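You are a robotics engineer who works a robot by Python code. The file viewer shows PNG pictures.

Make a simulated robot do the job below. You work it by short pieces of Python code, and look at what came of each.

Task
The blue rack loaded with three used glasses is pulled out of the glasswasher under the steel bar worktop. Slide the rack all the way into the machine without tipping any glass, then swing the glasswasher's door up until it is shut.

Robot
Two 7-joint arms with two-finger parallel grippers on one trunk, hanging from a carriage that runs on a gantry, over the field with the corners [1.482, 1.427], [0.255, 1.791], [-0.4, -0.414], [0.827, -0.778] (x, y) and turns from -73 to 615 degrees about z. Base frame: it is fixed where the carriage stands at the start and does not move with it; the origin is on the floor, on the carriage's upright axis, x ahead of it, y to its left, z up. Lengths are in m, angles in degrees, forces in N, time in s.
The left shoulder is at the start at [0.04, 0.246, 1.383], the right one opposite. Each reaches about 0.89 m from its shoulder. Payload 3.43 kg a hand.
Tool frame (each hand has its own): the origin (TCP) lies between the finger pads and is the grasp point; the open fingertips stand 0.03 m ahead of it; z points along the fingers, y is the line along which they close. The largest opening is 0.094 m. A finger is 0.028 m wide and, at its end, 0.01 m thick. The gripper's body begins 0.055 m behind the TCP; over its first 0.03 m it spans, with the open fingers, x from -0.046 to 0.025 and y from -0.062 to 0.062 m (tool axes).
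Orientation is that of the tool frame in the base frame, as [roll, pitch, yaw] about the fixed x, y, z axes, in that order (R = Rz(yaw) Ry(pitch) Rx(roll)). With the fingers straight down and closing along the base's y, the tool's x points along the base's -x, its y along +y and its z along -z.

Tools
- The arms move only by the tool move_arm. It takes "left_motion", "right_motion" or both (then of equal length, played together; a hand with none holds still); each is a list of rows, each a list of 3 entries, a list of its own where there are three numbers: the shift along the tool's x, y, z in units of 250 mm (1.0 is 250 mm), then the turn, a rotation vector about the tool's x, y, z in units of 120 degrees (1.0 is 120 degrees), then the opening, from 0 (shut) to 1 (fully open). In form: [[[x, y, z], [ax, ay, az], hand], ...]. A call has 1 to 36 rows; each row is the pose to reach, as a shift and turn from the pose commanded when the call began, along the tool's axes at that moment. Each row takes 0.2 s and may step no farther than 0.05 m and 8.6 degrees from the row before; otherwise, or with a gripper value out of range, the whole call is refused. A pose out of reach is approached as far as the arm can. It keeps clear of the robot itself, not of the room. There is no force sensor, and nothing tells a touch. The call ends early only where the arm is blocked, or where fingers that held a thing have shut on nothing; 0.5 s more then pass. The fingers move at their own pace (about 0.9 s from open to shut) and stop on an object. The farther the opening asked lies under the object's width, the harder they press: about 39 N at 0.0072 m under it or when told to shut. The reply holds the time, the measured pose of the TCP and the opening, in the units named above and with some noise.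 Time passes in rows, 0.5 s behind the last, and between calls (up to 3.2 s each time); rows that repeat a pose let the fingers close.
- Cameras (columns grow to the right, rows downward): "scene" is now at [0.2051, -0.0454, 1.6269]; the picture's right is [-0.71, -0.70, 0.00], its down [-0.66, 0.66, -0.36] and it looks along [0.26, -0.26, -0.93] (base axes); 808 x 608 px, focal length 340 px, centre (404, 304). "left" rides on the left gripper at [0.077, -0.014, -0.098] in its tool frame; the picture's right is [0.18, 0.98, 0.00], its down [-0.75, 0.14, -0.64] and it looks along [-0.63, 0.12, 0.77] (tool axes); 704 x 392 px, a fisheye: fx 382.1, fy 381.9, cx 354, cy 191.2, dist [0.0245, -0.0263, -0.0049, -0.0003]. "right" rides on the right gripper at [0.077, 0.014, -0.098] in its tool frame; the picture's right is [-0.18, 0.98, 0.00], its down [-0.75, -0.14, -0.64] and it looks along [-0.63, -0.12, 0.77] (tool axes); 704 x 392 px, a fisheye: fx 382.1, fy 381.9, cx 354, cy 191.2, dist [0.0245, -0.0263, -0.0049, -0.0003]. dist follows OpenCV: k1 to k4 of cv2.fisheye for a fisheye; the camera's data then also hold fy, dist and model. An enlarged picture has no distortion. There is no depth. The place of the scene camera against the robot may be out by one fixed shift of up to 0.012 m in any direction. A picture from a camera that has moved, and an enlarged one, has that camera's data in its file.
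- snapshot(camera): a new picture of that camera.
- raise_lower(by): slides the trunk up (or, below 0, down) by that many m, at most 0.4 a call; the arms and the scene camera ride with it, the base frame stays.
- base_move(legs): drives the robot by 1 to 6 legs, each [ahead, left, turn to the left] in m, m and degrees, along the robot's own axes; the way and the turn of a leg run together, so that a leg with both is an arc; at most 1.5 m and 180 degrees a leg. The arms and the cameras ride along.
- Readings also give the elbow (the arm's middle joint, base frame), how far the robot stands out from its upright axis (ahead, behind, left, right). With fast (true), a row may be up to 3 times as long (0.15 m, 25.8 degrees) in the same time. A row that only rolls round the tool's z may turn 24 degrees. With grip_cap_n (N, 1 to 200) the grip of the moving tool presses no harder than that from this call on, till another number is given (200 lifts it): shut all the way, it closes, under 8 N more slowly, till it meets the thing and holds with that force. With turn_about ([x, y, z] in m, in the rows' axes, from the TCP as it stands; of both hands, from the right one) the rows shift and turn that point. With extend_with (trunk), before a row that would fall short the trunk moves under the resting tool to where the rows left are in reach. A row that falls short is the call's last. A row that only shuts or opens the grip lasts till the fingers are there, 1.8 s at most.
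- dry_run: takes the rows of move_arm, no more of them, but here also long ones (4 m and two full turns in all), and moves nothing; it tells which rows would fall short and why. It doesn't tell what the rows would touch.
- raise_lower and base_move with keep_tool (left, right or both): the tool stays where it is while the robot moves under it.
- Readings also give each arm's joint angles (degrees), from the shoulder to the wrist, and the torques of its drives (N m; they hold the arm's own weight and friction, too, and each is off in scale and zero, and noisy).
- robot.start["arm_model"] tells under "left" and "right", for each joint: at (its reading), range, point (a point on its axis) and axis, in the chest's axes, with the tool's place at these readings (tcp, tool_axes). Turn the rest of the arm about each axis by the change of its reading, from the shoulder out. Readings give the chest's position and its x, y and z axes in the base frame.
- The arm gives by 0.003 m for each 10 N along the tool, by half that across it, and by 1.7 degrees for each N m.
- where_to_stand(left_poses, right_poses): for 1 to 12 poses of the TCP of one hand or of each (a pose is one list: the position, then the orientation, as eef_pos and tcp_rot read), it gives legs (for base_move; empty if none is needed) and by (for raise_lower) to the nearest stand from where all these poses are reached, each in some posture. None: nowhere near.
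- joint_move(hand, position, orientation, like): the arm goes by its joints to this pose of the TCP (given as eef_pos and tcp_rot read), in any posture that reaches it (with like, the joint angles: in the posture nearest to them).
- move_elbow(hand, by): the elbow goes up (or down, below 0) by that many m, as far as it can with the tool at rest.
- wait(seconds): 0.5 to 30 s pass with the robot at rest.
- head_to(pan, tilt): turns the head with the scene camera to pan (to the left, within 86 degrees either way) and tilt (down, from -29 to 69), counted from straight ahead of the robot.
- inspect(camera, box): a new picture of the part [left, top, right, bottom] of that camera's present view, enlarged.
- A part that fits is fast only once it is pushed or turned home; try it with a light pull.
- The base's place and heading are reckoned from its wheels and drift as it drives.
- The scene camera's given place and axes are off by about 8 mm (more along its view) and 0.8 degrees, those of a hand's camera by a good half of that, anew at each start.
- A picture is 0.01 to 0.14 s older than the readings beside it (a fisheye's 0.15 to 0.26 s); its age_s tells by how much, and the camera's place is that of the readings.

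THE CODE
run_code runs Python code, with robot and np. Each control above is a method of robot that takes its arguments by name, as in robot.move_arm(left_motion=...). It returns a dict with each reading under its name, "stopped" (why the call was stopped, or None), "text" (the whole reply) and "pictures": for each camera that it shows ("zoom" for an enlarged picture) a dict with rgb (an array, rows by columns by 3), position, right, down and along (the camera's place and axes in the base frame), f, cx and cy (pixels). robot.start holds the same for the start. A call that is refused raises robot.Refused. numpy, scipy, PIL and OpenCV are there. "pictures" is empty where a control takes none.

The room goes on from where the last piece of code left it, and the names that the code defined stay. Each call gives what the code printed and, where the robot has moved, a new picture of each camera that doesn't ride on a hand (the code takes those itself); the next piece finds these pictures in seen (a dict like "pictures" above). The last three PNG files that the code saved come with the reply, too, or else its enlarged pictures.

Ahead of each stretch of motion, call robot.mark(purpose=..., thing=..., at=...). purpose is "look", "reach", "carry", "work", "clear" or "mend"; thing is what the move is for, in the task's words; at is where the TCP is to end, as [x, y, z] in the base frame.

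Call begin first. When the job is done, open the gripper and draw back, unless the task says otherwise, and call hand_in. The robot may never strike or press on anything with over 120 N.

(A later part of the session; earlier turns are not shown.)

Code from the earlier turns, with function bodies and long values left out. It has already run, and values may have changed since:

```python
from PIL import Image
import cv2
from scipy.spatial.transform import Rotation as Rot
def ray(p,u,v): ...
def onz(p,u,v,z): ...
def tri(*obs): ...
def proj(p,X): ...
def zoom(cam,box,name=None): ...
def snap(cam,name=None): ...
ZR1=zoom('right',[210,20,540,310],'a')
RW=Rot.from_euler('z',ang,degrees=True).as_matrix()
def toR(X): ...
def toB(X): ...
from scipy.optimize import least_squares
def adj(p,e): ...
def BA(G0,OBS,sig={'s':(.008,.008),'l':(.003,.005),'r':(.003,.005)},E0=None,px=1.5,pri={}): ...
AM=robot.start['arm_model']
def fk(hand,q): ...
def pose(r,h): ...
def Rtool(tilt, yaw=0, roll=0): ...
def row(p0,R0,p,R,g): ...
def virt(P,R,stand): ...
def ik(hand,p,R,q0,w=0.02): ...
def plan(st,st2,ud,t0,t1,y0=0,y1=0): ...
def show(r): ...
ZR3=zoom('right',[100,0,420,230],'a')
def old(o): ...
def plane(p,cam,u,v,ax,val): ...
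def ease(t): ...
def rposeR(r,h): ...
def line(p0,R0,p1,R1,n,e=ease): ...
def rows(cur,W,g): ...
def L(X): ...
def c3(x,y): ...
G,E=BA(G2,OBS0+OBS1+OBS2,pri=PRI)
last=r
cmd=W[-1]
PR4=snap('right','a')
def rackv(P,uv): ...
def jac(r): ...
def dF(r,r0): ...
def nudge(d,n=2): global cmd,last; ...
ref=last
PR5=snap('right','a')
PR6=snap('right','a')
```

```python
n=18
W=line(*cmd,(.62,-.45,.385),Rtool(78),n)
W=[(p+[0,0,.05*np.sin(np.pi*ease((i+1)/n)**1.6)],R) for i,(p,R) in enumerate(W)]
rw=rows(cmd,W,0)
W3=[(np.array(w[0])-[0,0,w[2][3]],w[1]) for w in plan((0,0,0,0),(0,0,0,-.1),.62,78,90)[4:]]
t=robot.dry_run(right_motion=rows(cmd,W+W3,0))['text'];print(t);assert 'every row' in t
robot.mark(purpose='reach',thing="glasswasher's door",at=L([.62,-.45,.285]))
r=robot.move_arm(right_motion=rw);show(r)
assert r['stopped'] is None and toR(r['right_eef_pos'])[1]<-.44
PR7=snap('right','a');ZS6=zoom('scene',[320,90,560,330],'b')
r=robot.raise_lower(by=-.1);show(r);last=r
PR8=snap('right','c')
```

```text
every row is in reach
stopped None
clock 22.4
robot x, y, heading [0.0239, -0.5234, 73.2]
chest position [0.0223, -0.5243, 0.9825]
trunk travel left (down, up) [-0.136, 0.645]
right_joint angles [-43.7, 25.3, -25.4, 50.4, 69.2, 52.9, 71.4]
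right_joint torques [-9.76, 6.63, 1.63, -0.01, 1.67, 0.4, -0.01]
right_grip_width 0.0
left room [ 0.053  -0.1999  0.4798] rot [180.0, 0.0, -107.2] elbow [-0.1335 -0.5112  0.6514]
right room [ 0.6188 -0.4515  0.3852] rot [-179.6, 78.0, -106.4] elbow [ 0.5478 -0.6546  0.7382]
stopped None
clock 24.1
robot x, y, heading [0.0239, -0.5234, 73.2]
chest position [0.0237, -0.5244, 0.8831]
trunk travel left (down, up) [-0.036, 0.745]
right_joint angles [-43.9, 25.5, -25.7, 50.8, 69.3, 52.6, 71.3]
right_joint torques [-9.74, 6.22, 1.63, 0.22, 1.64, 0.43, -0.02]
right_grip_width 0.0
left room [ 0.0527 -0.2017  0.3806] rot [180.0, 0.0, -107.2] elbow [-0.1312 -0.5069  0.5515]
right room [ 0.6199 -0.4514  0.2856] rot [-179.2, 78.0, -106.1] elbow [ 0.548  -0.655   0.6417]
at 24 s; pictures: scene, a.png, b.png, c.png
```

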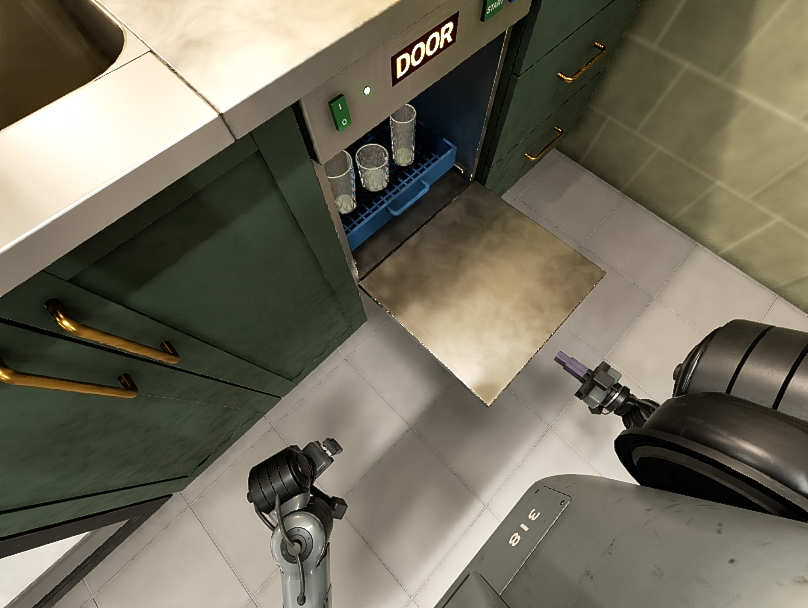

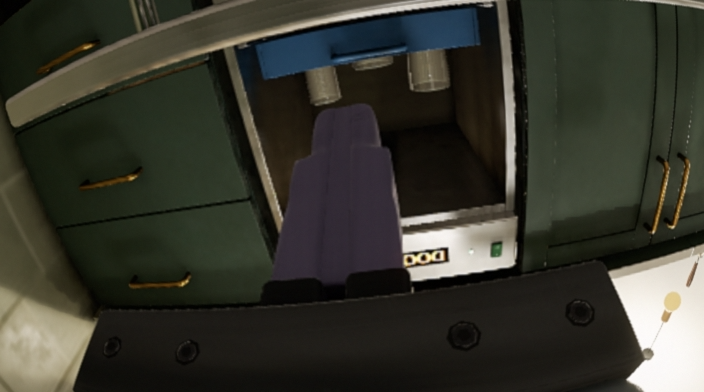

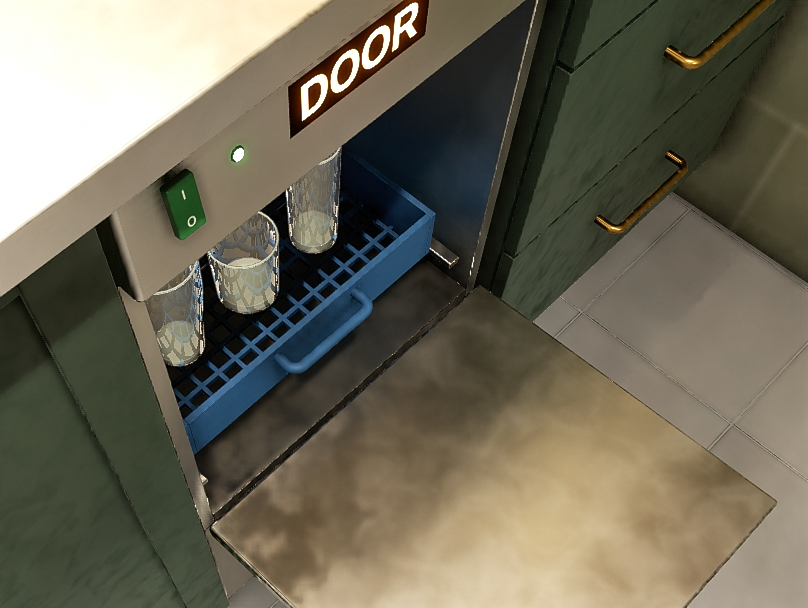

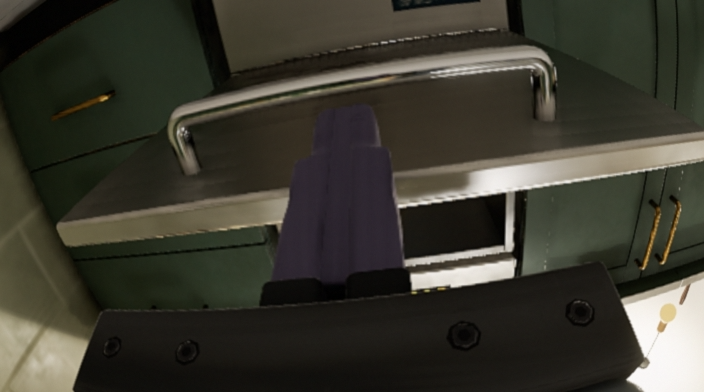

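```python
print('far corner low',plane(PR8,'r',57,224,0,G['d1']),'top',plane(PR8,'r',68,247,0,G['d1']))
print('far corner PR7 low',plane(PR7,'r',5,101,0,G['d1']),'top',plane(PR7,'r',15,127,0,G['d1']))
for uv in [(450,171),(450,200),(250,196),(250,227),(680,135),(680,164)]: print(uv,plane(PR8,'r',*uv,1,G['dv']))
zu=plane(PR8,'r',450,171,1,G['dv'])[2]
a=plane(PR8,'r',192,170,2,zu);b=plane(PR8,'r',545,118,2,zu);print('posts',a,b)
hv=(a[1]+b[1])/2
for uv in [(370,62),(370,85),(480,49),(480,73)]: print('bar',plane(PR8,'r',*uv,1,hv))
ZR8=zoom('right',[400,0,704,260],'a')
ZS7=zoom('scene',[335,160,505,310],'b')
```

```text
far corner low [ 0.8545 -0.3752  0.3159] top [ 0.8545 -0.3764  0.3361]
far corner PR7 low [ 0.8545 -0.3757  0.315 ] top [ 0.8545 -0.3741  0.3358]
(450, 171) [ 0.5779 -0.3783  0.32  ]
(450, 200) [ 0.5791 -0.3783  0.3372]
(250, 196) [ 0.686  -0.3783  0.3171]
(250, 227) [ 0.6925 -0.3783  0.3366]
(680, 135) [ 0.4234 -0.3783  0.3179]
(680, 164) [ 0.4189 -0.3783  0.3384]
posts [ 0.7569 -0.3104  0.32  ] [ 0.498  -0.3184  0.32  ]
bar [ 0.611  -0.3144  0.268 ]
bar [ 0.6136 -0.3144  0.2828]
bar [ 0.5404 -0.3144  0.2694]
bar [ 0.5419 -0.3144  0.285 ]
at 24 s; pictures: a.png, b.png
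```

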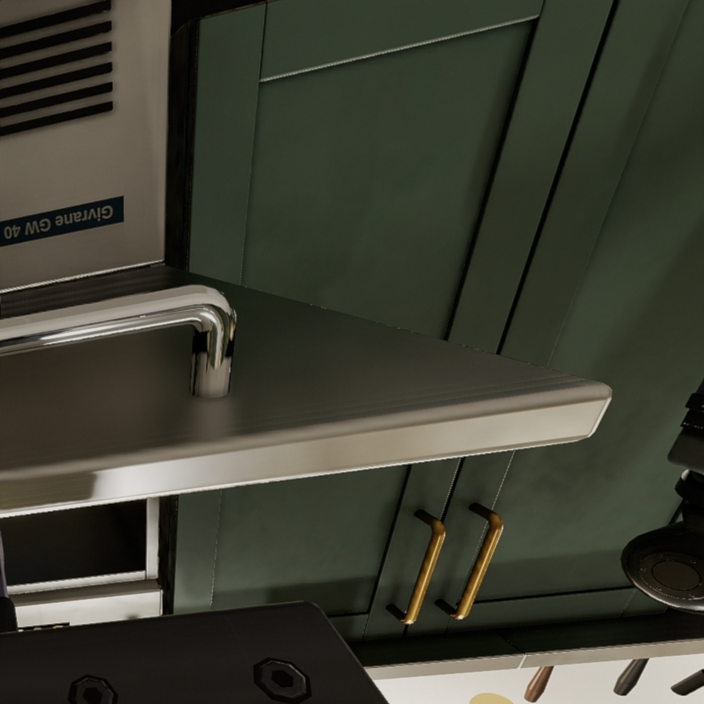

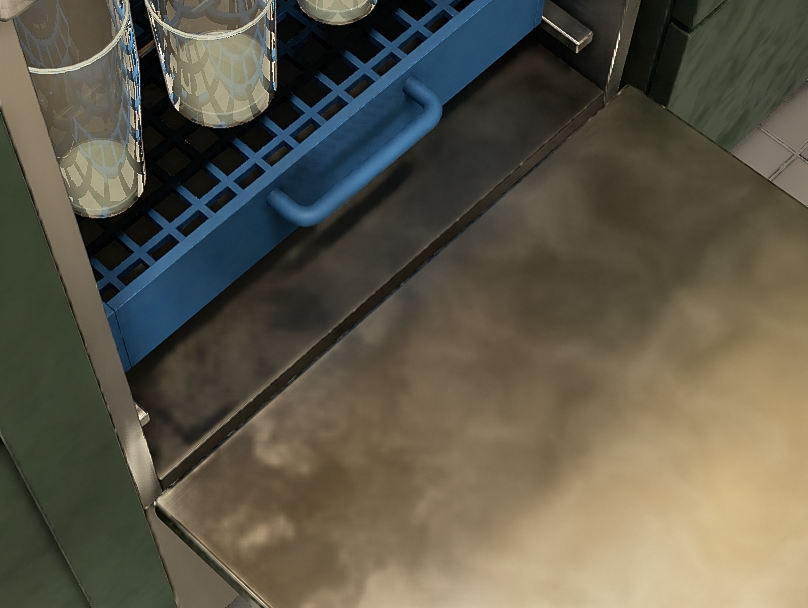

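```python
cam=dict(ZR3);cam.update(position=np.array([.077,.014,-.098]),right=np.array([-.184,.983,0]),down=np.array([-.754,-.141,-.642]),along=np.array([-.631,-.118,.767]))
for uv in [(333,423),(382,522),(375,560),(362,590),(318,490),(308,505),(225,700),(300,700)]:
    o,d=ray(cam,*uv);print(uv,o+d*(-.047-o[1])/d[1])
cam=dict(ZR1);cam.update(position=np.array([.077,.014,-.098]),right=np.array([-.184,.983,0]),down=np.array([-.754,-.141,-.642]),along=np.array([-.631,-.118,.767]))
for uv in [(547,212),(544,335),(570,402),(580,292),(650,580)]:
    o,d=ray(cam,*uv);print(uv,o+d*(.047-o[1])/d[1])
z=zoom('scene',[535,325,645,425],'a')
```

```text
(333, 423) [ 0.0184 -0.047   0.0177]
(382, 522) [-0.008 -0.047  0.018]
(375, 560) [-0.0102 -0.047   0.0077]
(362, 590) [-0.0094 -0.047  -0.0022]
(318, 490) [ 0.0138 -0.047   0.0012]
(308, 505) [ 0.0144 -0.047  -0.004 ]
(225, 700) [ 0.0117 -0.047  -0.0438]
(300, 700) [-0.0034 -0.047  -0.0332]
(547, 212) [0.0169 0.047  0.0208]
(544, 335) [-0.0086  0.047   0.0196]
(570, 402) [-0.0111  0.047   0.0015]
(580, 292) [0.0125 0.047  0.0006]
(650, 580) [-0.0119  0.047  -0.037 ]
at 24 s; pictures: a.png
```

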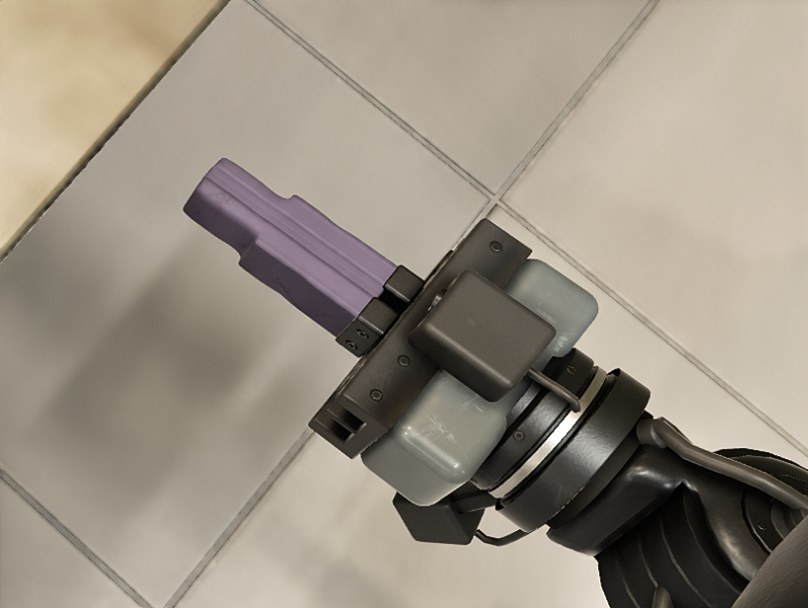

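```python
cr=rposeR(last,'right')
C=np.array([-.014,0,.029]);H=np.array([.045,.321]);c0=np.array([-.362,.314])-H
def doorpose(a,tilt):
    t=np.radians(a);c=H+np.array([[np.cos(t),np.sin(t)],[-np.sin(t),np.cos(t)]])@c0
    R=Rtool(tilt);return np.array([.622,c[0],c[1]])-R@C,R
def mk(t1):
    R=Rtool(78)
    W=[(np.array([.621,v,z])-R@C,R) for v,z in [(-.412,.293),(-.394,.293),(-.375,.294),(-.364,.299)]]
    st=np.array([1.0,1.2,1.8,2.6,3.4,4,4.4]+[4.6]*11+[4.4,4,3.6,3.1,2.6,2.1,1.6,1.2,.8,.5]);A=-2+np.cumsum(st)/st.sum()*92.3
    return W+[doorpose(a,78+(t1-78)*ease(np.clip((a-45)/45,0,1))) for a in A]
for t1 in [78,74,72,68]:
    W=mk(t1);print(t1,len(W),robot.dry_run(right_motion=rows(cr,W,0))['text'])
W=mk(72);q=np.array(last['right_joint angles']);Cx=np.array(last['chest axes']).T;cp=np.array(last['chest position'])
for p,R in W[3::4]:
    q,e,m=ik('right',Cx.T@(RW@p-cp),Cx.T@RW@R,q);print(p,np.round(q),round(e,4),round(m),toR(cp+Cx@fk('right',q)[2][3]))
```

```text
78 32 every row is in reach
74 32 every row is in reach
72 32 every row is in reach
68 32 every row is in reach
[ 0.621  -0.3953  0.2913] [-45.  30. -24.  64.  58.  46.  60.] 0.0 21 [ 0.5774 -0.6527  0.6533]
[ 0.622  -0.3925  0.3387] [-54.  37. -23.  78.  58.  40.  57.] 0.0 12 [ 0.6107 -0.6696  0.698 ]
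[ 0.622  -0.3691  0.4517] [-66.  61. -33. 104.  77.  22.  57.] 0.0 0 [ 0.704  -0.616   0.7857]
[ 0.622  -0.3064  0.5648] [-66.  78. -34. 122.  84.   8.  50.] 0.0443 0 [ 0.7453 -0.5328  0.8235]
[ 0.622  -0.2115  0.6531] [-66.  88. -21. 137.  84. -10.  41.] 0.0674 0 [ 0.7566 -0.4731  0.8465]
[ 0.622  -0.0996  0.7069] [ -9. 124. -59. 139.  60. -24.  82.] 0.0 5 [ 0.7149 -0.4207  1.046 ]
[ 0.622  -0.0207  0.7222] [  2. 116. -43. 131.  29. -28.  96.] 0.0 13 [ 0.7315 -0.4434  1.0159]
[0.622  0.0082 0.7237] [  7. 109. -39. 128.  18. -28.  97.] 0.0 16 [ 0.7455 -0.4486  0.9772]
at 24 s; pictures: scene
```

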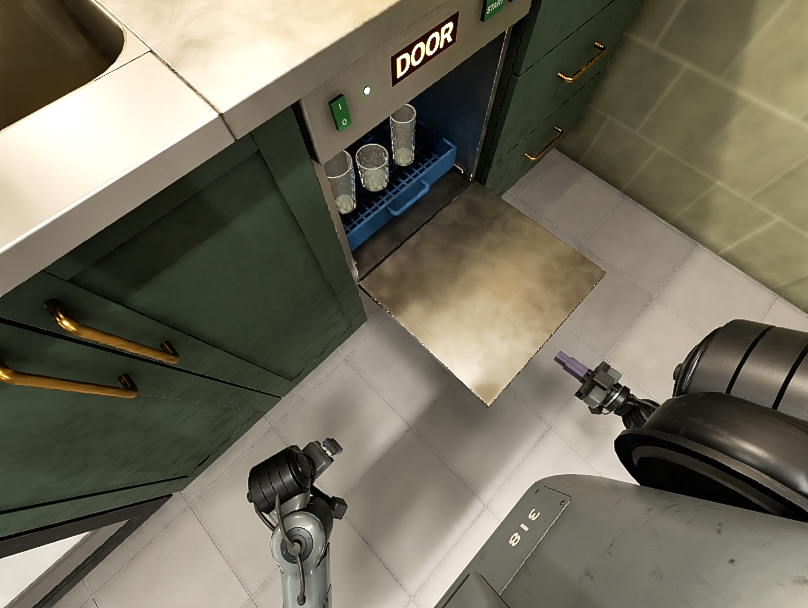

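```python
def doorpose(a,tilt,yaw=0,u=.622):
    t=np.radians(a);c=H+np.array([[np.cos(t),np.sin(t)],[-np.sin(t),np.cos(t)]])@c0
    R=Rtool(tilt,yaw);return np.array([u,c[0],c[1]])-R@C,R
q0=np.array(last['right_joint angles'])
for tm,yw in [(78,0),(65,0),(78,15),(68,15),(78,25),(68,25),(62,25),(70,35)]:
    q=q0.copy();out=[]
    for a in [0,10,20,30,40,50,60,70,80,90]:
        k=ease(min(1,a/30));p,R=doorpose(a,78+(tm-78)*k,yw*k)
        q,e,m=ik('right',Cx.T@(RW@p-cp),Cx.T@RW@R,q);out.append((round(m),round(e*1000)))
        if a==40: qq=np.round(q)
    print(tm,yw,out,qq,np.round(q))
```

```text
78 0 [(18, 0), (6, 0), (0, 0), (0, 17), (0, 46), (0, 62), (0, 65), (4, 0), (9, 0), (17, 0)] [-66.  78. -34. 123.  84.   8.  50.] [ 11. 104. -47. 127.  28. -27.  86.]
65 0 [(18, 0), (5, 0), (2, 0), (0, 27), (0, 0), (0, 0), (0, 8), (0, 0), (7, 0), (16, 0)] [  -5.  103. -106.  137.   84.    1.   55.] [ 16. 108. -39. 128.  -1. -25. 105.]
78 15 [(18, 0), (7, 0), (1, 0), (0, 16), (0, 51), (2, 0), (11, 0), (12, 0), (17, 0), (25, 0)] [-66.  88. -37. 114.  84.  17.  60.] [ 27. 104. -61. 119.  23.  -3.  86.]
68 15 [(18, 0), (6, 0), (2, 0), (0, 0), (12, 0), (9, 0), (7, 0), (9, 0), (14, 0), (23, 0)] [  13.  108. -116.  128.   72.   17.   60.] [ 29. 106. -54. 121.   5.  -4.  92.]
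78 25 [(18, 0), (7, 0), (4, 0), (0, 12), (0, 0), (16, 0), (17, 0), (18, 0), (23, 0), (31, 0)] [  -1.   99. -105.  115.   84.   27.   67.] [ 31. 102. -62. 113.  20.  12.  86.]
68 25 [(18, 0), (7, 0), (3, 0), (2, 0), (13, 0), (15, 0), (13, 0), (15, 0), (21, 0), (30, 0)] [   0.  109. -103.  122.   71.   24.   64.] [ 27. 106. -51. 114.   5.  11.  89.]
62 25 [(18, 0), (7, 0), (4, 0), (9, 0), (18, 0), (12, 0), (11, 0), (14, 0), (20, 0), (30, 0)] [  -2.  114. -100.  126.   65.   21.   63.] [ 28. 106. -46. 114.  -6.  11.  90.]
70 35 [(18, 0), (7, 0), (5, 0), (4, 0), (15, 0), (22, 0), (20, 0), (23, 0), (28, 0), (37, 0)] [   0.  108. -100.  116.   69.   34.   66.] [ 25. 103. -49. 107.   6.  26.  85.]
at 24 s; pictures: none, as the robot has not moved
```

```python
def swivel(pts):
    s,e,w=pts[1],pts[3],pts[5];n=(w-s)/np.linalg.norm(w-s)
    a=np.array([0,-1,.5]);a-=n*(a@n);a/=np.linalg.norm(a);b=np.cross(n,a)
    return np.degrees(np.arctan2((e-s)@b,(e-s)@a))
rg=np.array(AM['right']['range'])
def iks(p,R,sw,q0):
    def f(q):
        pp,RR,pts=fk('right',q);return np.r_[(pp-p)*10,Rot.from_matrix(RR@R.T).as_rotvec()*3,(swivel(pts)-sw)/50]
    o=least_squares(f,q0,method='lm',max_nfev=150);return o.x,np.linalg.norm(o.fun)
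print('now',swivel(fk('right',q0)[2]))
import time;t=time.time()
for tm,yw in [(78,0),(65,25)]:
    print('==',tm,yw)
    for sw in [60,40,20,0,-20,-40,-60]:
        q=q0.copy();s=''
        for a in [0,15,30,45,60,75,90]:
            k=ease(min(1,a/30));p,R=doorpose(a,78+(tm-78)*k,yw*k)
            q,e=iks(Cx.T@(RW@p-cp),Cx.T@RW@R,sw,q)
            m=np.minimum(q-rg[:,0],rg[:,1]-q);s+=' | %4d j%d (%4d %4d)'%(m.min(),m.argmin()+1,q[0],q[1]) if e<.01 else ' |  none'
        print(sw,s)
print(time.time()-t)
```

```text
now 66.7686541379854
== 78 0
60  |   16 j1 ( -49   31) |   -5 j1 ( -71   34) |  -20 j1 ( -86   34) |  -27 j1 ( -93   35) |  -21 j1 ( -87   39) |    0 j1 ( -65   48) |   16 j4 ( -32   58)
40  |    3 j5 ( -37   39) |    0 j1 ( -65   49) |  -22 j1 ( -88   52) |  -39 j1 (-105   53) |  -41 j1 (-107   53) |  -26 j1 ( -92   61) |    7 j1 ( -58   74)
20  |  -11 j5 ( -23   42) |   -2 j5 ( -47   60) |  -14 j1 ( -80   69) |  -55 j1 (-121   70) |  -73 j1 (-139   65) |  -70 j1 (-136   67) |  -81 j1 (-147   79)
0  |  -22 j5 ( -11   40) |  -19 j5 ( -18   62) |  -15 j5 ( -25   79) |  -10 j5 ( -12   96) |    0 j5 ( -10  110) |    5 j4 (  -3  116) |   17 j4 ( -13  114)
-20  |  none |  -34 j5 (   3   57) |  -33 j5 (  27   70) |  -59 j3 (  85   73) |  -87 j3 ( 127   61) |  -82 j3 ( 147   51) |  -63 j3 ( 149   49)
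-40  |  none |  -49 j5 (  13   47) |  -50 j5 (  35   57) |  -55 j3 (  69   58) |  -77 j3 ( 104   50) |  -79 j3 ( 128   39) |  -67 j3 ( 137   34)
-60  |  none |  -65 j5 (  15   37) |  -67 j5 (  35   44) |  -65 j5 (  59   45) |  -76 j3 (  88   39) |  -81 j3 ( 112   28) |  -75 j3 ( 126   20)
== 65 25
60  |   16 j1 ( -49   31) |  -11 j1 ( -77   36) |  -27 j1 ( -93   37) |  -31 j1 ( -97   36) |  -19 j1 ( -85   42) |    6 j1 ( -59   55) |   31 j4 ( -20   64)
40  |    3 j5 ( -37   39) |   -9 j1 ( -75   52) |  -42 j1 (-108   52) |  -52 j1 (-118   47) |  -46 j1 (-112   48) |  -28 j1 ( -94   61) |    4 j1 ( -61   77)
20  |  -11 j5 ( -23   42) |    5 j1 ( -60   66) |  -61 j1 (-127   68) |  -79 j1 (-145   57) |  -76 j1 (-142   52) |  -67 j1 (-133   60) |  -77 j1 (-143   75)
0  |  -22 j5 ( -11   40) |   -7 j5 ( -21   71) |    9 j5 (   1   99) |   16 j4 (  -2  116) |   12 j4 (   5  127) |   17 j4 (  12  125) |   29 j4 (   0  116)
-20  |  none |  -23 j5 (  11   65) |  -72 j3 (  95   75) | -105 j3 ( 136   62) | -105 j3 ( 156   48) |  -90 j3 ( 167   45) |  -68 j3 ( 161   48)
-40  |  none |  none |  none |  none |  none |  none |  none
-60  |  none |  none |  none |  none |  none |  none |  none
1.4544706344604492
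at 24 s; pictures: none, as the robot has not moved
```

```python
c0=np.array([-.360,.314])-H
def mk(tm,yw,t1=70,y1=12,u=.622):
    R=Rtool(78)
    W=[(np.array([cr[0][0]+(u-cr[0][0])*k,v,z])-R@C,R) for v,z,k in [(-.412,.293,.2),(-.393,.293,.5),(-.373,.294,.8),(-.362,.297,1)]]
    st=np.array([1.0,1.2,1.8,2.4,2.8,3,3,3,3,3,3,3.2,3.6,4,4.4]+[4.6]*6+[4.2,3.7,3.2,2.7,2.1,1.6,1.2,.8,.5]);A=-2.3+np.cumsum(st)/st.sum()*92.5
    for a in A:
        k=ease(np.clip(a/32,0,1));j=ease(np.clip((a-55)/33,0,1))
        W.append(doorpose(a,78+(tm-78)*k+(t1-tm)*j,yw*k+(y1-yw)*j,u))
    return W
for tm in [60,64,70]:
    for yw in [15,25,30]:
        for u in [.622,.64]:
            W=mk(tm,yw,u=u);print(tm,yw,u,len(W),robot.dry_run(right_motion=rows(cr,W,0))['text'][:150])
```

```text
60 15 0.622 34 every row is in reach
60 15 0.64 34 every row is in reach
60 25 0.622 34 every row is in reach
60 25 0.64 34 every row is in reach
60 30 0.622 34 every row is in reach
60 30 0.64 34 every row is in reach
64 15 0.622 34 every row is in reach
64 15 0.64 34 every row is in reach
64 25 0.622 34 every row is in reach
64 25 0.64 34 every row is in reach
64 30 0.622 34 every row is in reach
64 30 0.64 34 every row is in reach
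70 15 0.622 34 every row is in reach
70 15 0.64 34 every row is in reach
70 25 0.622 34 every row is in reach
70 25 0.64 34 every row is in reach
70 30 0.622 34 every row is in reach
70 30 0.64 34 every row is in reach
at 24 s; pictures: scene
```

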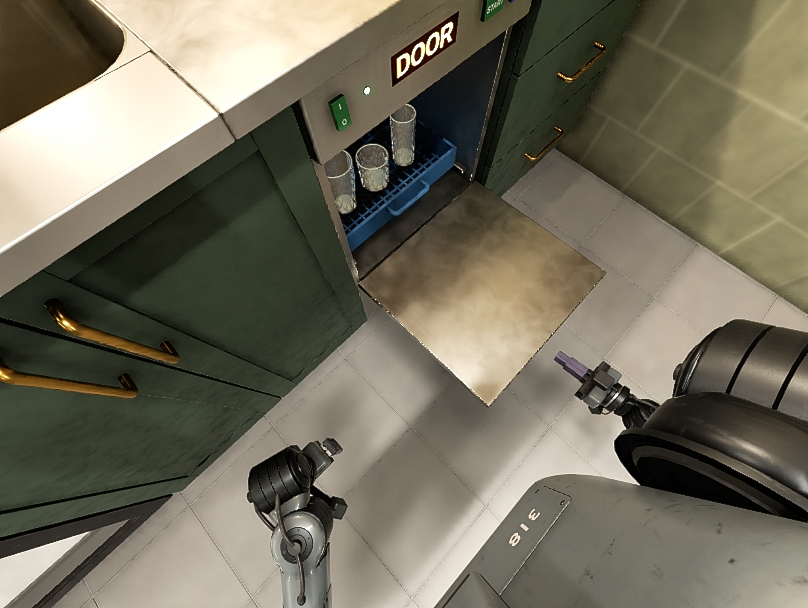

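```python
W=mk(64,25,u=.63);rw=rows(cr,W,0)
t=robot.dry_run(right_motion=rw)['text'];assert 'every row' in t
robot.mark(purpose='work',thing="glasswasher's door",at=L(W[-1][0]))
r=robot.move_arm(right_motion=rw);print(r['text'][-200:]);show(r);last=r;cmd=W[-1];print(cmd[0])
PR9=snap('right','a');ZS8=zoom('scene',[280,0,580,320],'b')
```

```text
stands out: [0.538, 0.094, 0.376, 0.6]
chest position: [0.0215, -0.5256, 0.8831]
chest axes: [[0.2948, 0.9555, -0.001], [-0.9555, 0.2948, 0.0004], [0.0006, 0.0009, 1.0]]
head pan, tilt: [-45.2, 68.8]
stopped None
clock 31.7
robot x, y, heading [0.0239, -0.5234, 73.2]
chest position [0.0215, -0.5256, 0.8831]
trunk travel left (down, up) [-0.036, 0.745]
right_joint angles [-16.2, 127.5, -36.1, 120.4, 40.3, -11.1, 104.5]
right_joint torques [9.91, 14.1, 5.46, -4.82, 1.55, -1.07, -0.03]
right_grip_width 0.0
left room [ 0.0525 -0.202   0.3806] rot [180.0, -0.1, -107.2] elbow [-0.1329 -0.51    0.5529]
right room [0.6328 0.0042 0.7214] rot [179.5, 70.0, -94.5] elbow [ 0.6975 -0.3849  1.0606]
[0.6367 0.0081 0.7228]
at 32 s; pictures: scene, a.png, b.png
```

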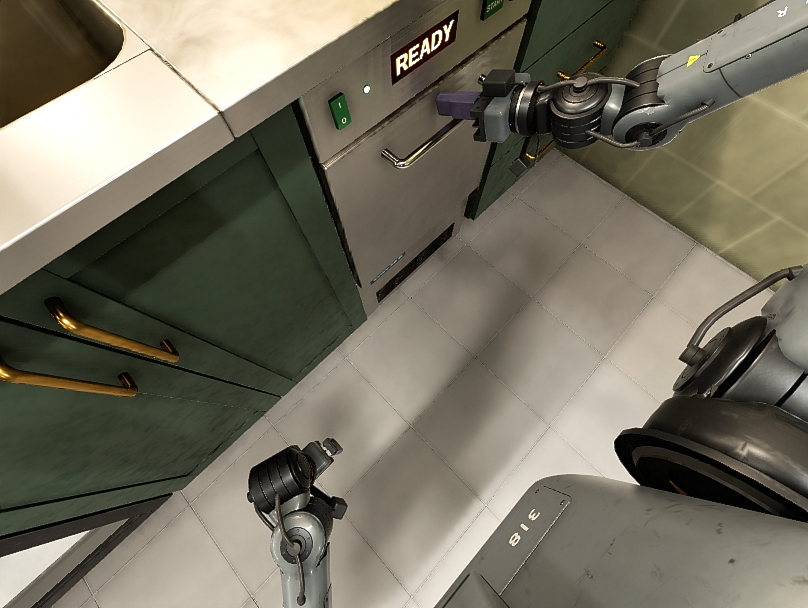

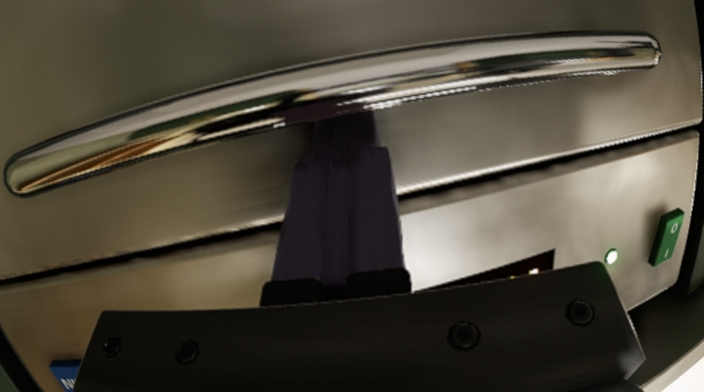

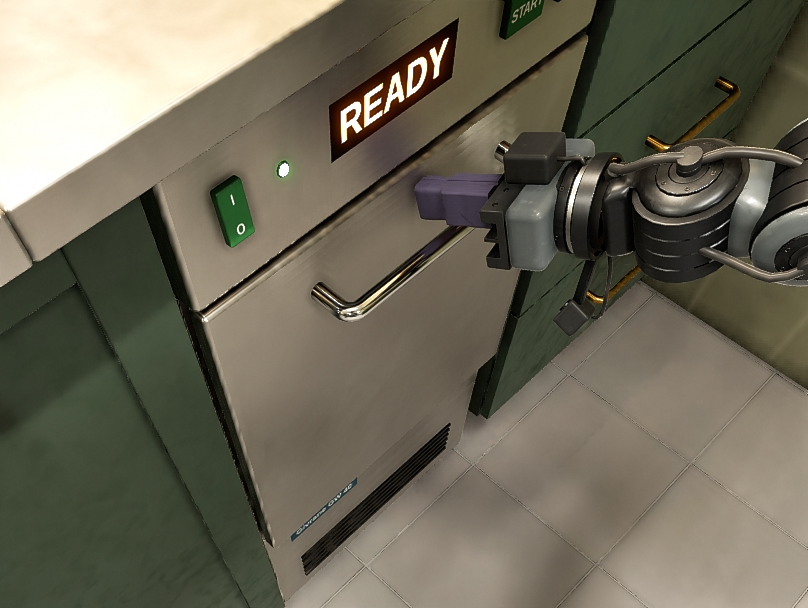

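```python
ZA=zoom('scene',[295,135,365,195],'a')
ZB=zoom('scene',[490,0,560,55],'b')
ZC=zoom('right',[620,70,704,190],'c')
```

```text
at 32 s; pictures: a.png, b.png, c.png
```

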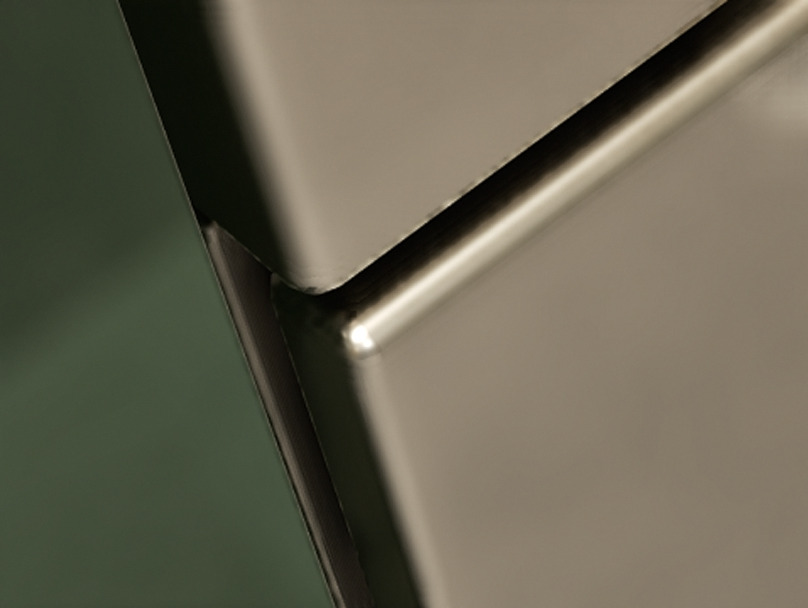

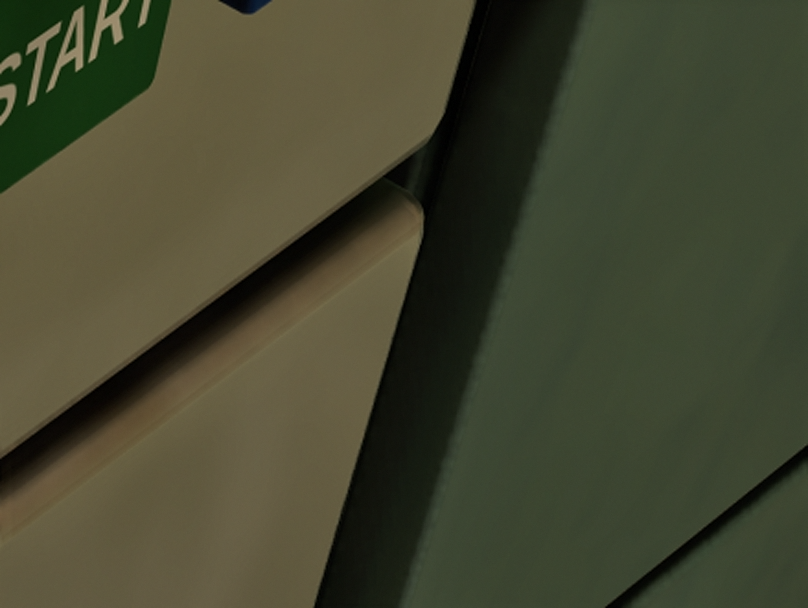

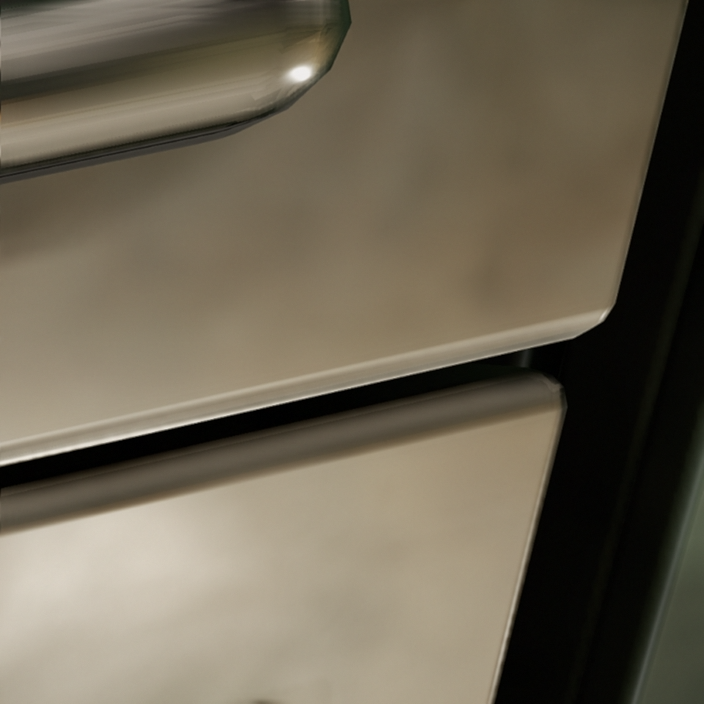

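```python
print('door top',plane(ZA,'s',362,345,0,G['d0']),'panel',plane(ZA,'s',310,280,0,G['d0']),'door bottom',plane(ZS8,'s',273,543,0,G['d0']),'door top',plane(ZS8,'s',204,320,0,G['d0']))
robot.mark(purpose='work',thing="glasswasher's door",at=L(cmd[0]+[0,.012,0]))
nudge([0,.012,0])
ZA2=zoom('scene',[295,135,365,195],'a')
ZC2=zoom('right',[620,70,704,190],'c')
```

```text
door top [0.3902 0.0298 0.7505] panel [0.3902 0.0389 0.7558] door bottom [0.3902 0.0446 0.3224] door top [0.3902 0.0325 0.7496]
None cmd [0.6367 0.0201 0.7228] meas [0.6321 0.0065 0.7217] [179.4, 70.1, -94.5] [10.59, 14.72, 8.08, -7.54, 1.4, -2.25, 0.04] dF [ 0.663  16.1983 -3.9213]
at 33 s; pictures: scene, a.png, c.png
```

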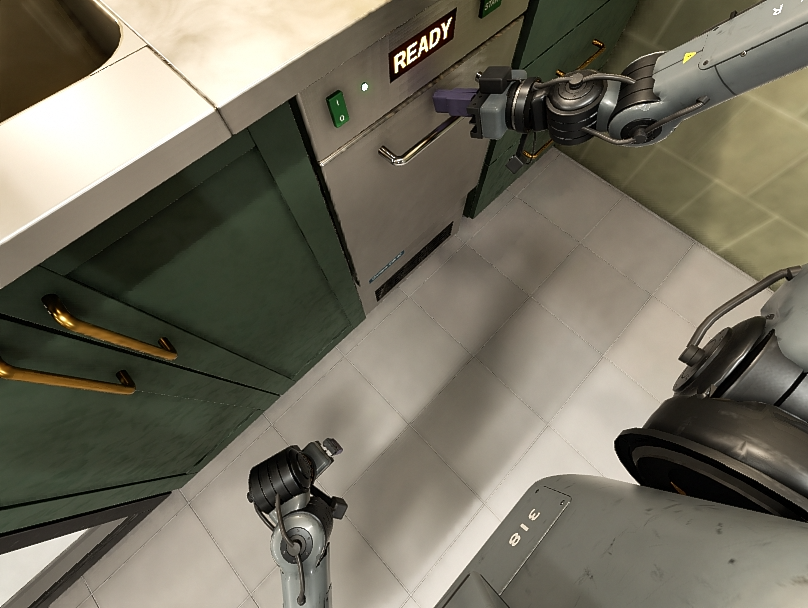

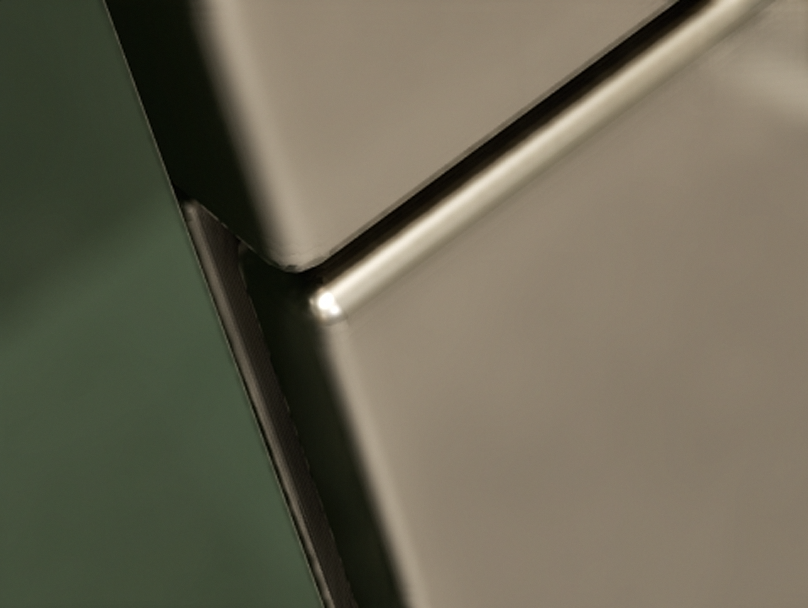

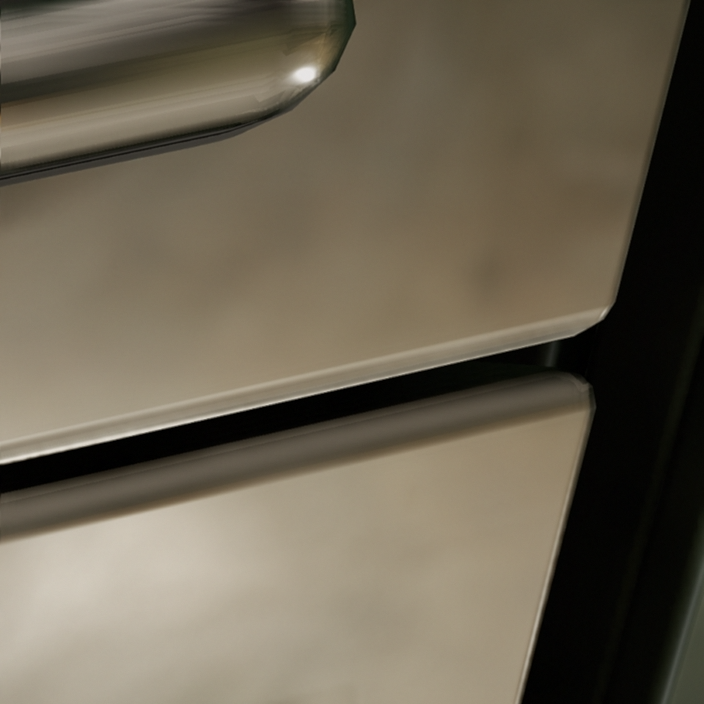

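```python
ZD=zoom('scene',[290,140,410,320],'a')
ZE=zoom('scene',[335,250,405,320],'b')
ZF=zoom('scene',[430,130,520,250],'c')
for n,z in zip('abc',(ZD,ZE,ZF)): Image.fromarray(((z['rgb']/255.)**.6*255).astype(np.uint8)).save(n+'.png')
```

```text
at 33 s; pictures: a.png, b.png, c.png
```

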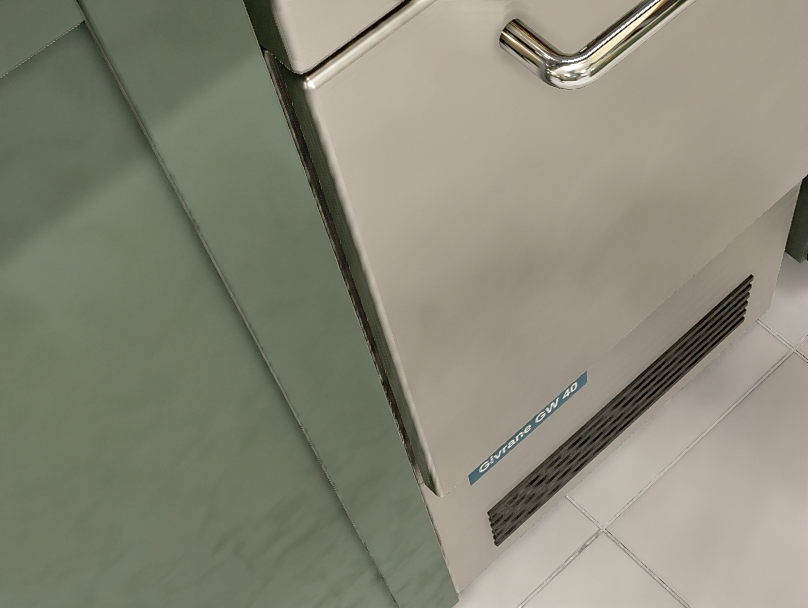

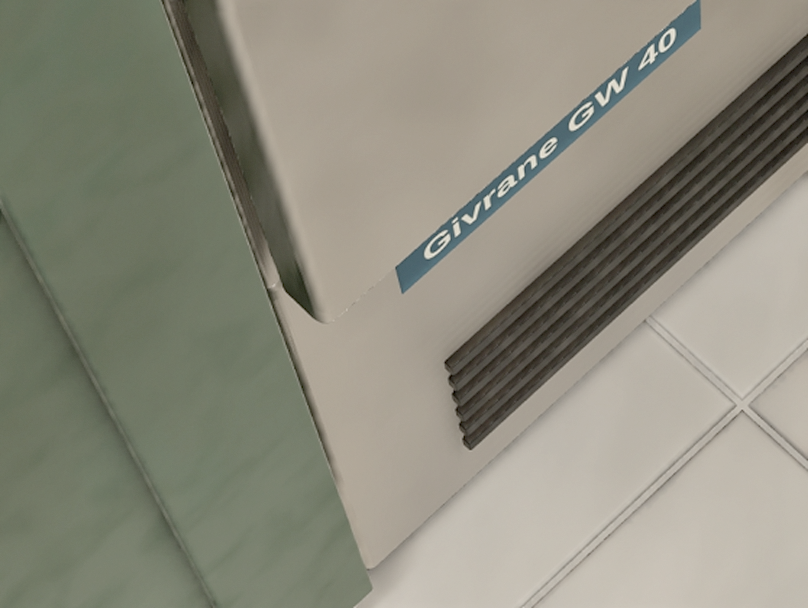

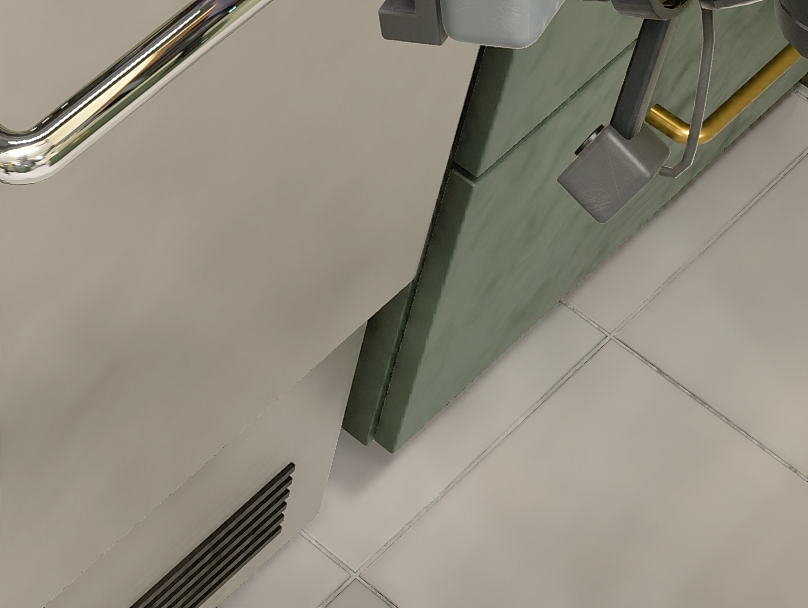

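```python
robot.mark(purpose='work',thing="glasswasher's door",at=L(cmd[0]+[0,.012,0]))
nudge([0,.012,0])
ZA3=zoom('scene',[295,135,365,195],'a')
ZC3=zoom('right',[620,70,704,190],'c')
```

```text
None cmd [0.6367 0.0321 0.7228] meas [0.6322 0.0067 0.7215] [179.4, 70.4, -94.5] [9.54, 13.95, 9.26, -10.28, 0.22, -3.05, 0.14] dF [ 1.1915 17.9099 -8.7062]
at 33 s; pictures: scene, a.png, c.png
```

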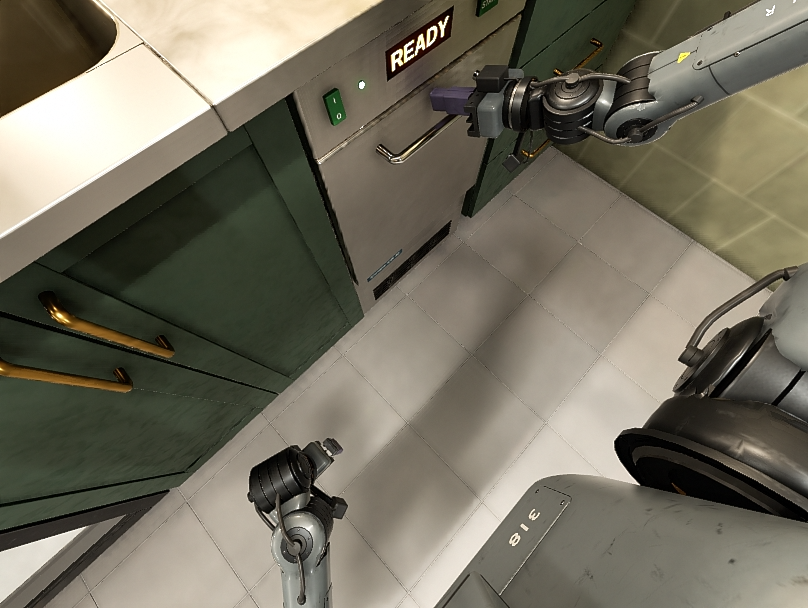

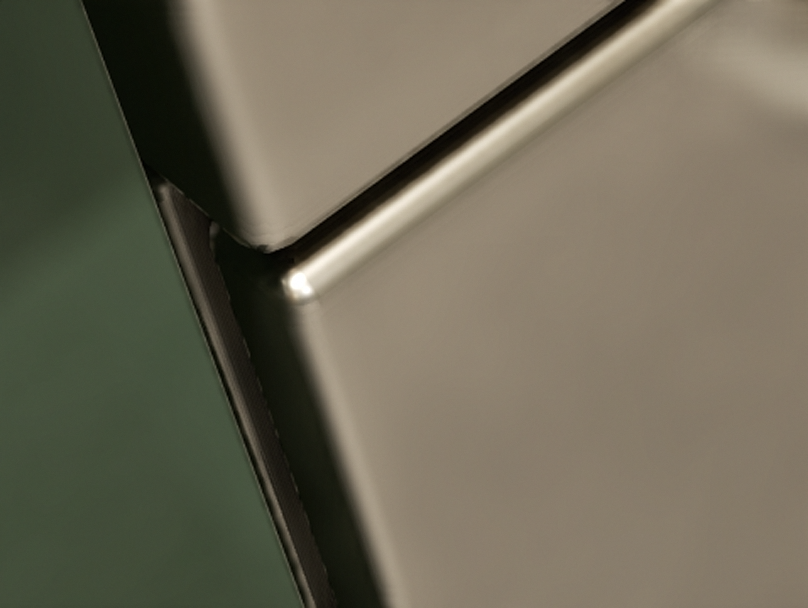

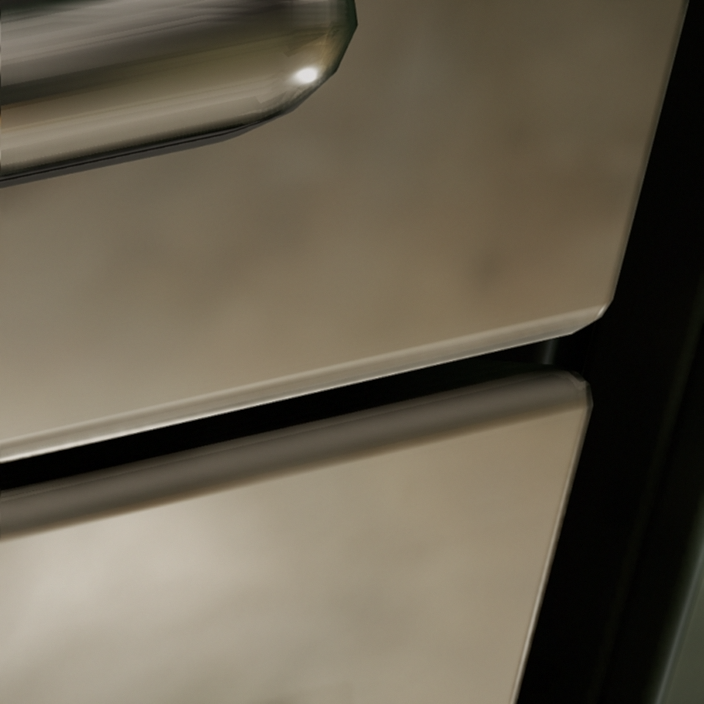

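```python
W=line(*cmd,(.67,-.125,.74),Rtool(70,20),8)
rw=[row(cmd[0],cmd[1],p,R,0 if i<3 else 1) for i,(p,R) in enumerate(W)]
t=robot.dry_run(right_motion=rw)['text'];print(t);assert 'every row' in t
robot.mark(purpose='clear',thing="glasswasher's door",at=L(W[-1][0]))
r=robot.move_arm(right_motion=rw);show(r);last=r
ZA4=zoom('scene',[295,135,365,195],'a');ZS9=zoom('scene',[280,0,580,320],'b');PR10=snap('right','c')
```

```text
every row is in reach
stopped None
clock 35.3
robot x, y, heading [0.0237, -0.5252, 72.8]
chest position [0.0229, -0.5254, 0.8808]
trunk travel left (down, up) [-0.036, 0.745]
right_joint angles [-4.2, 135.1, -69.1, 126.3, 60.6, 10.3, 96.8]
right_joint torques [4.64, 15.71, 3.41, -2.29, 2.04, -0.17, -0.02]
right_grip_width 0.0939
left room [ 0.0529 -0.2023  0.3815] rot [-180.0, 0.0, -107.1] elbow [-0.131  -0.5041  0.551 ]
right room [ 0.6692 -0.1251  0.7405] rot [179.3, 70.0, -87.3] elbow [ 0.6778 -0.4362  1.0967]
at 35 s; pictures: scene, a.png, b.png, c.png
```

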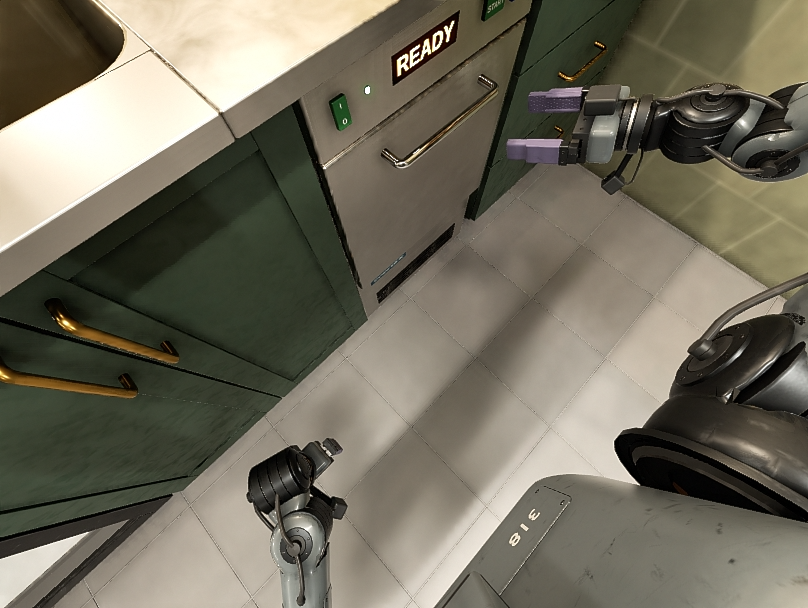

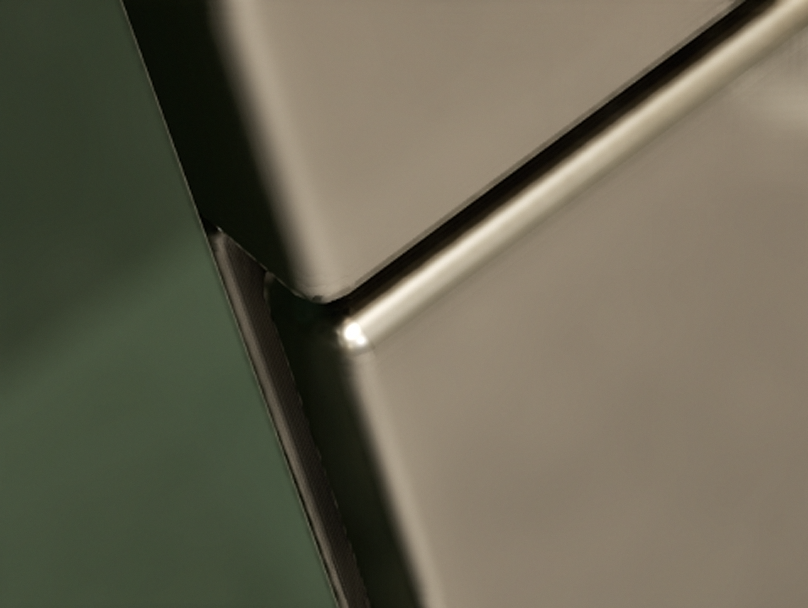

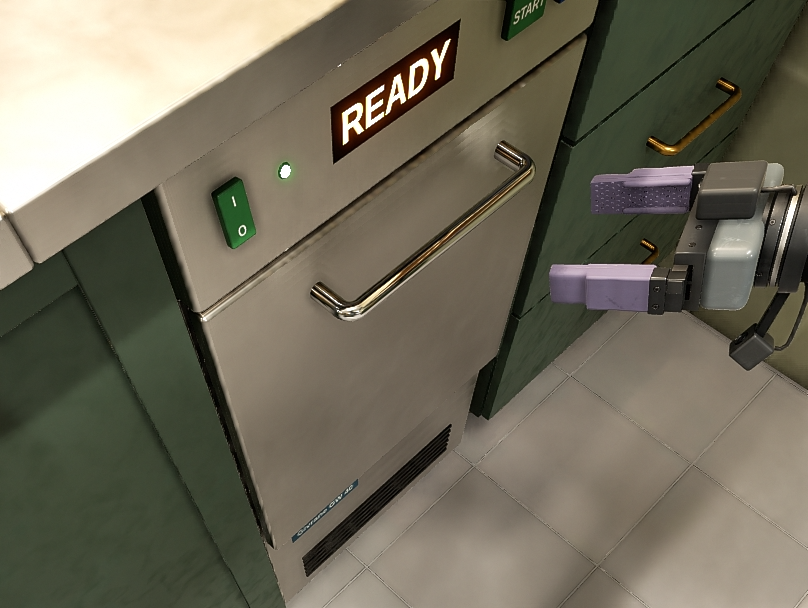

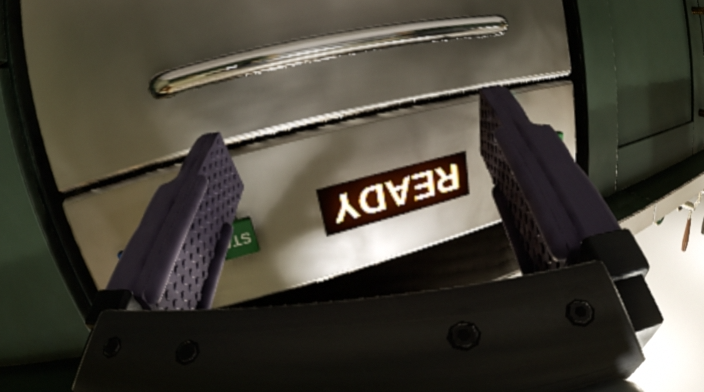

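Request:
hand_in()

```text
Handed in.
```

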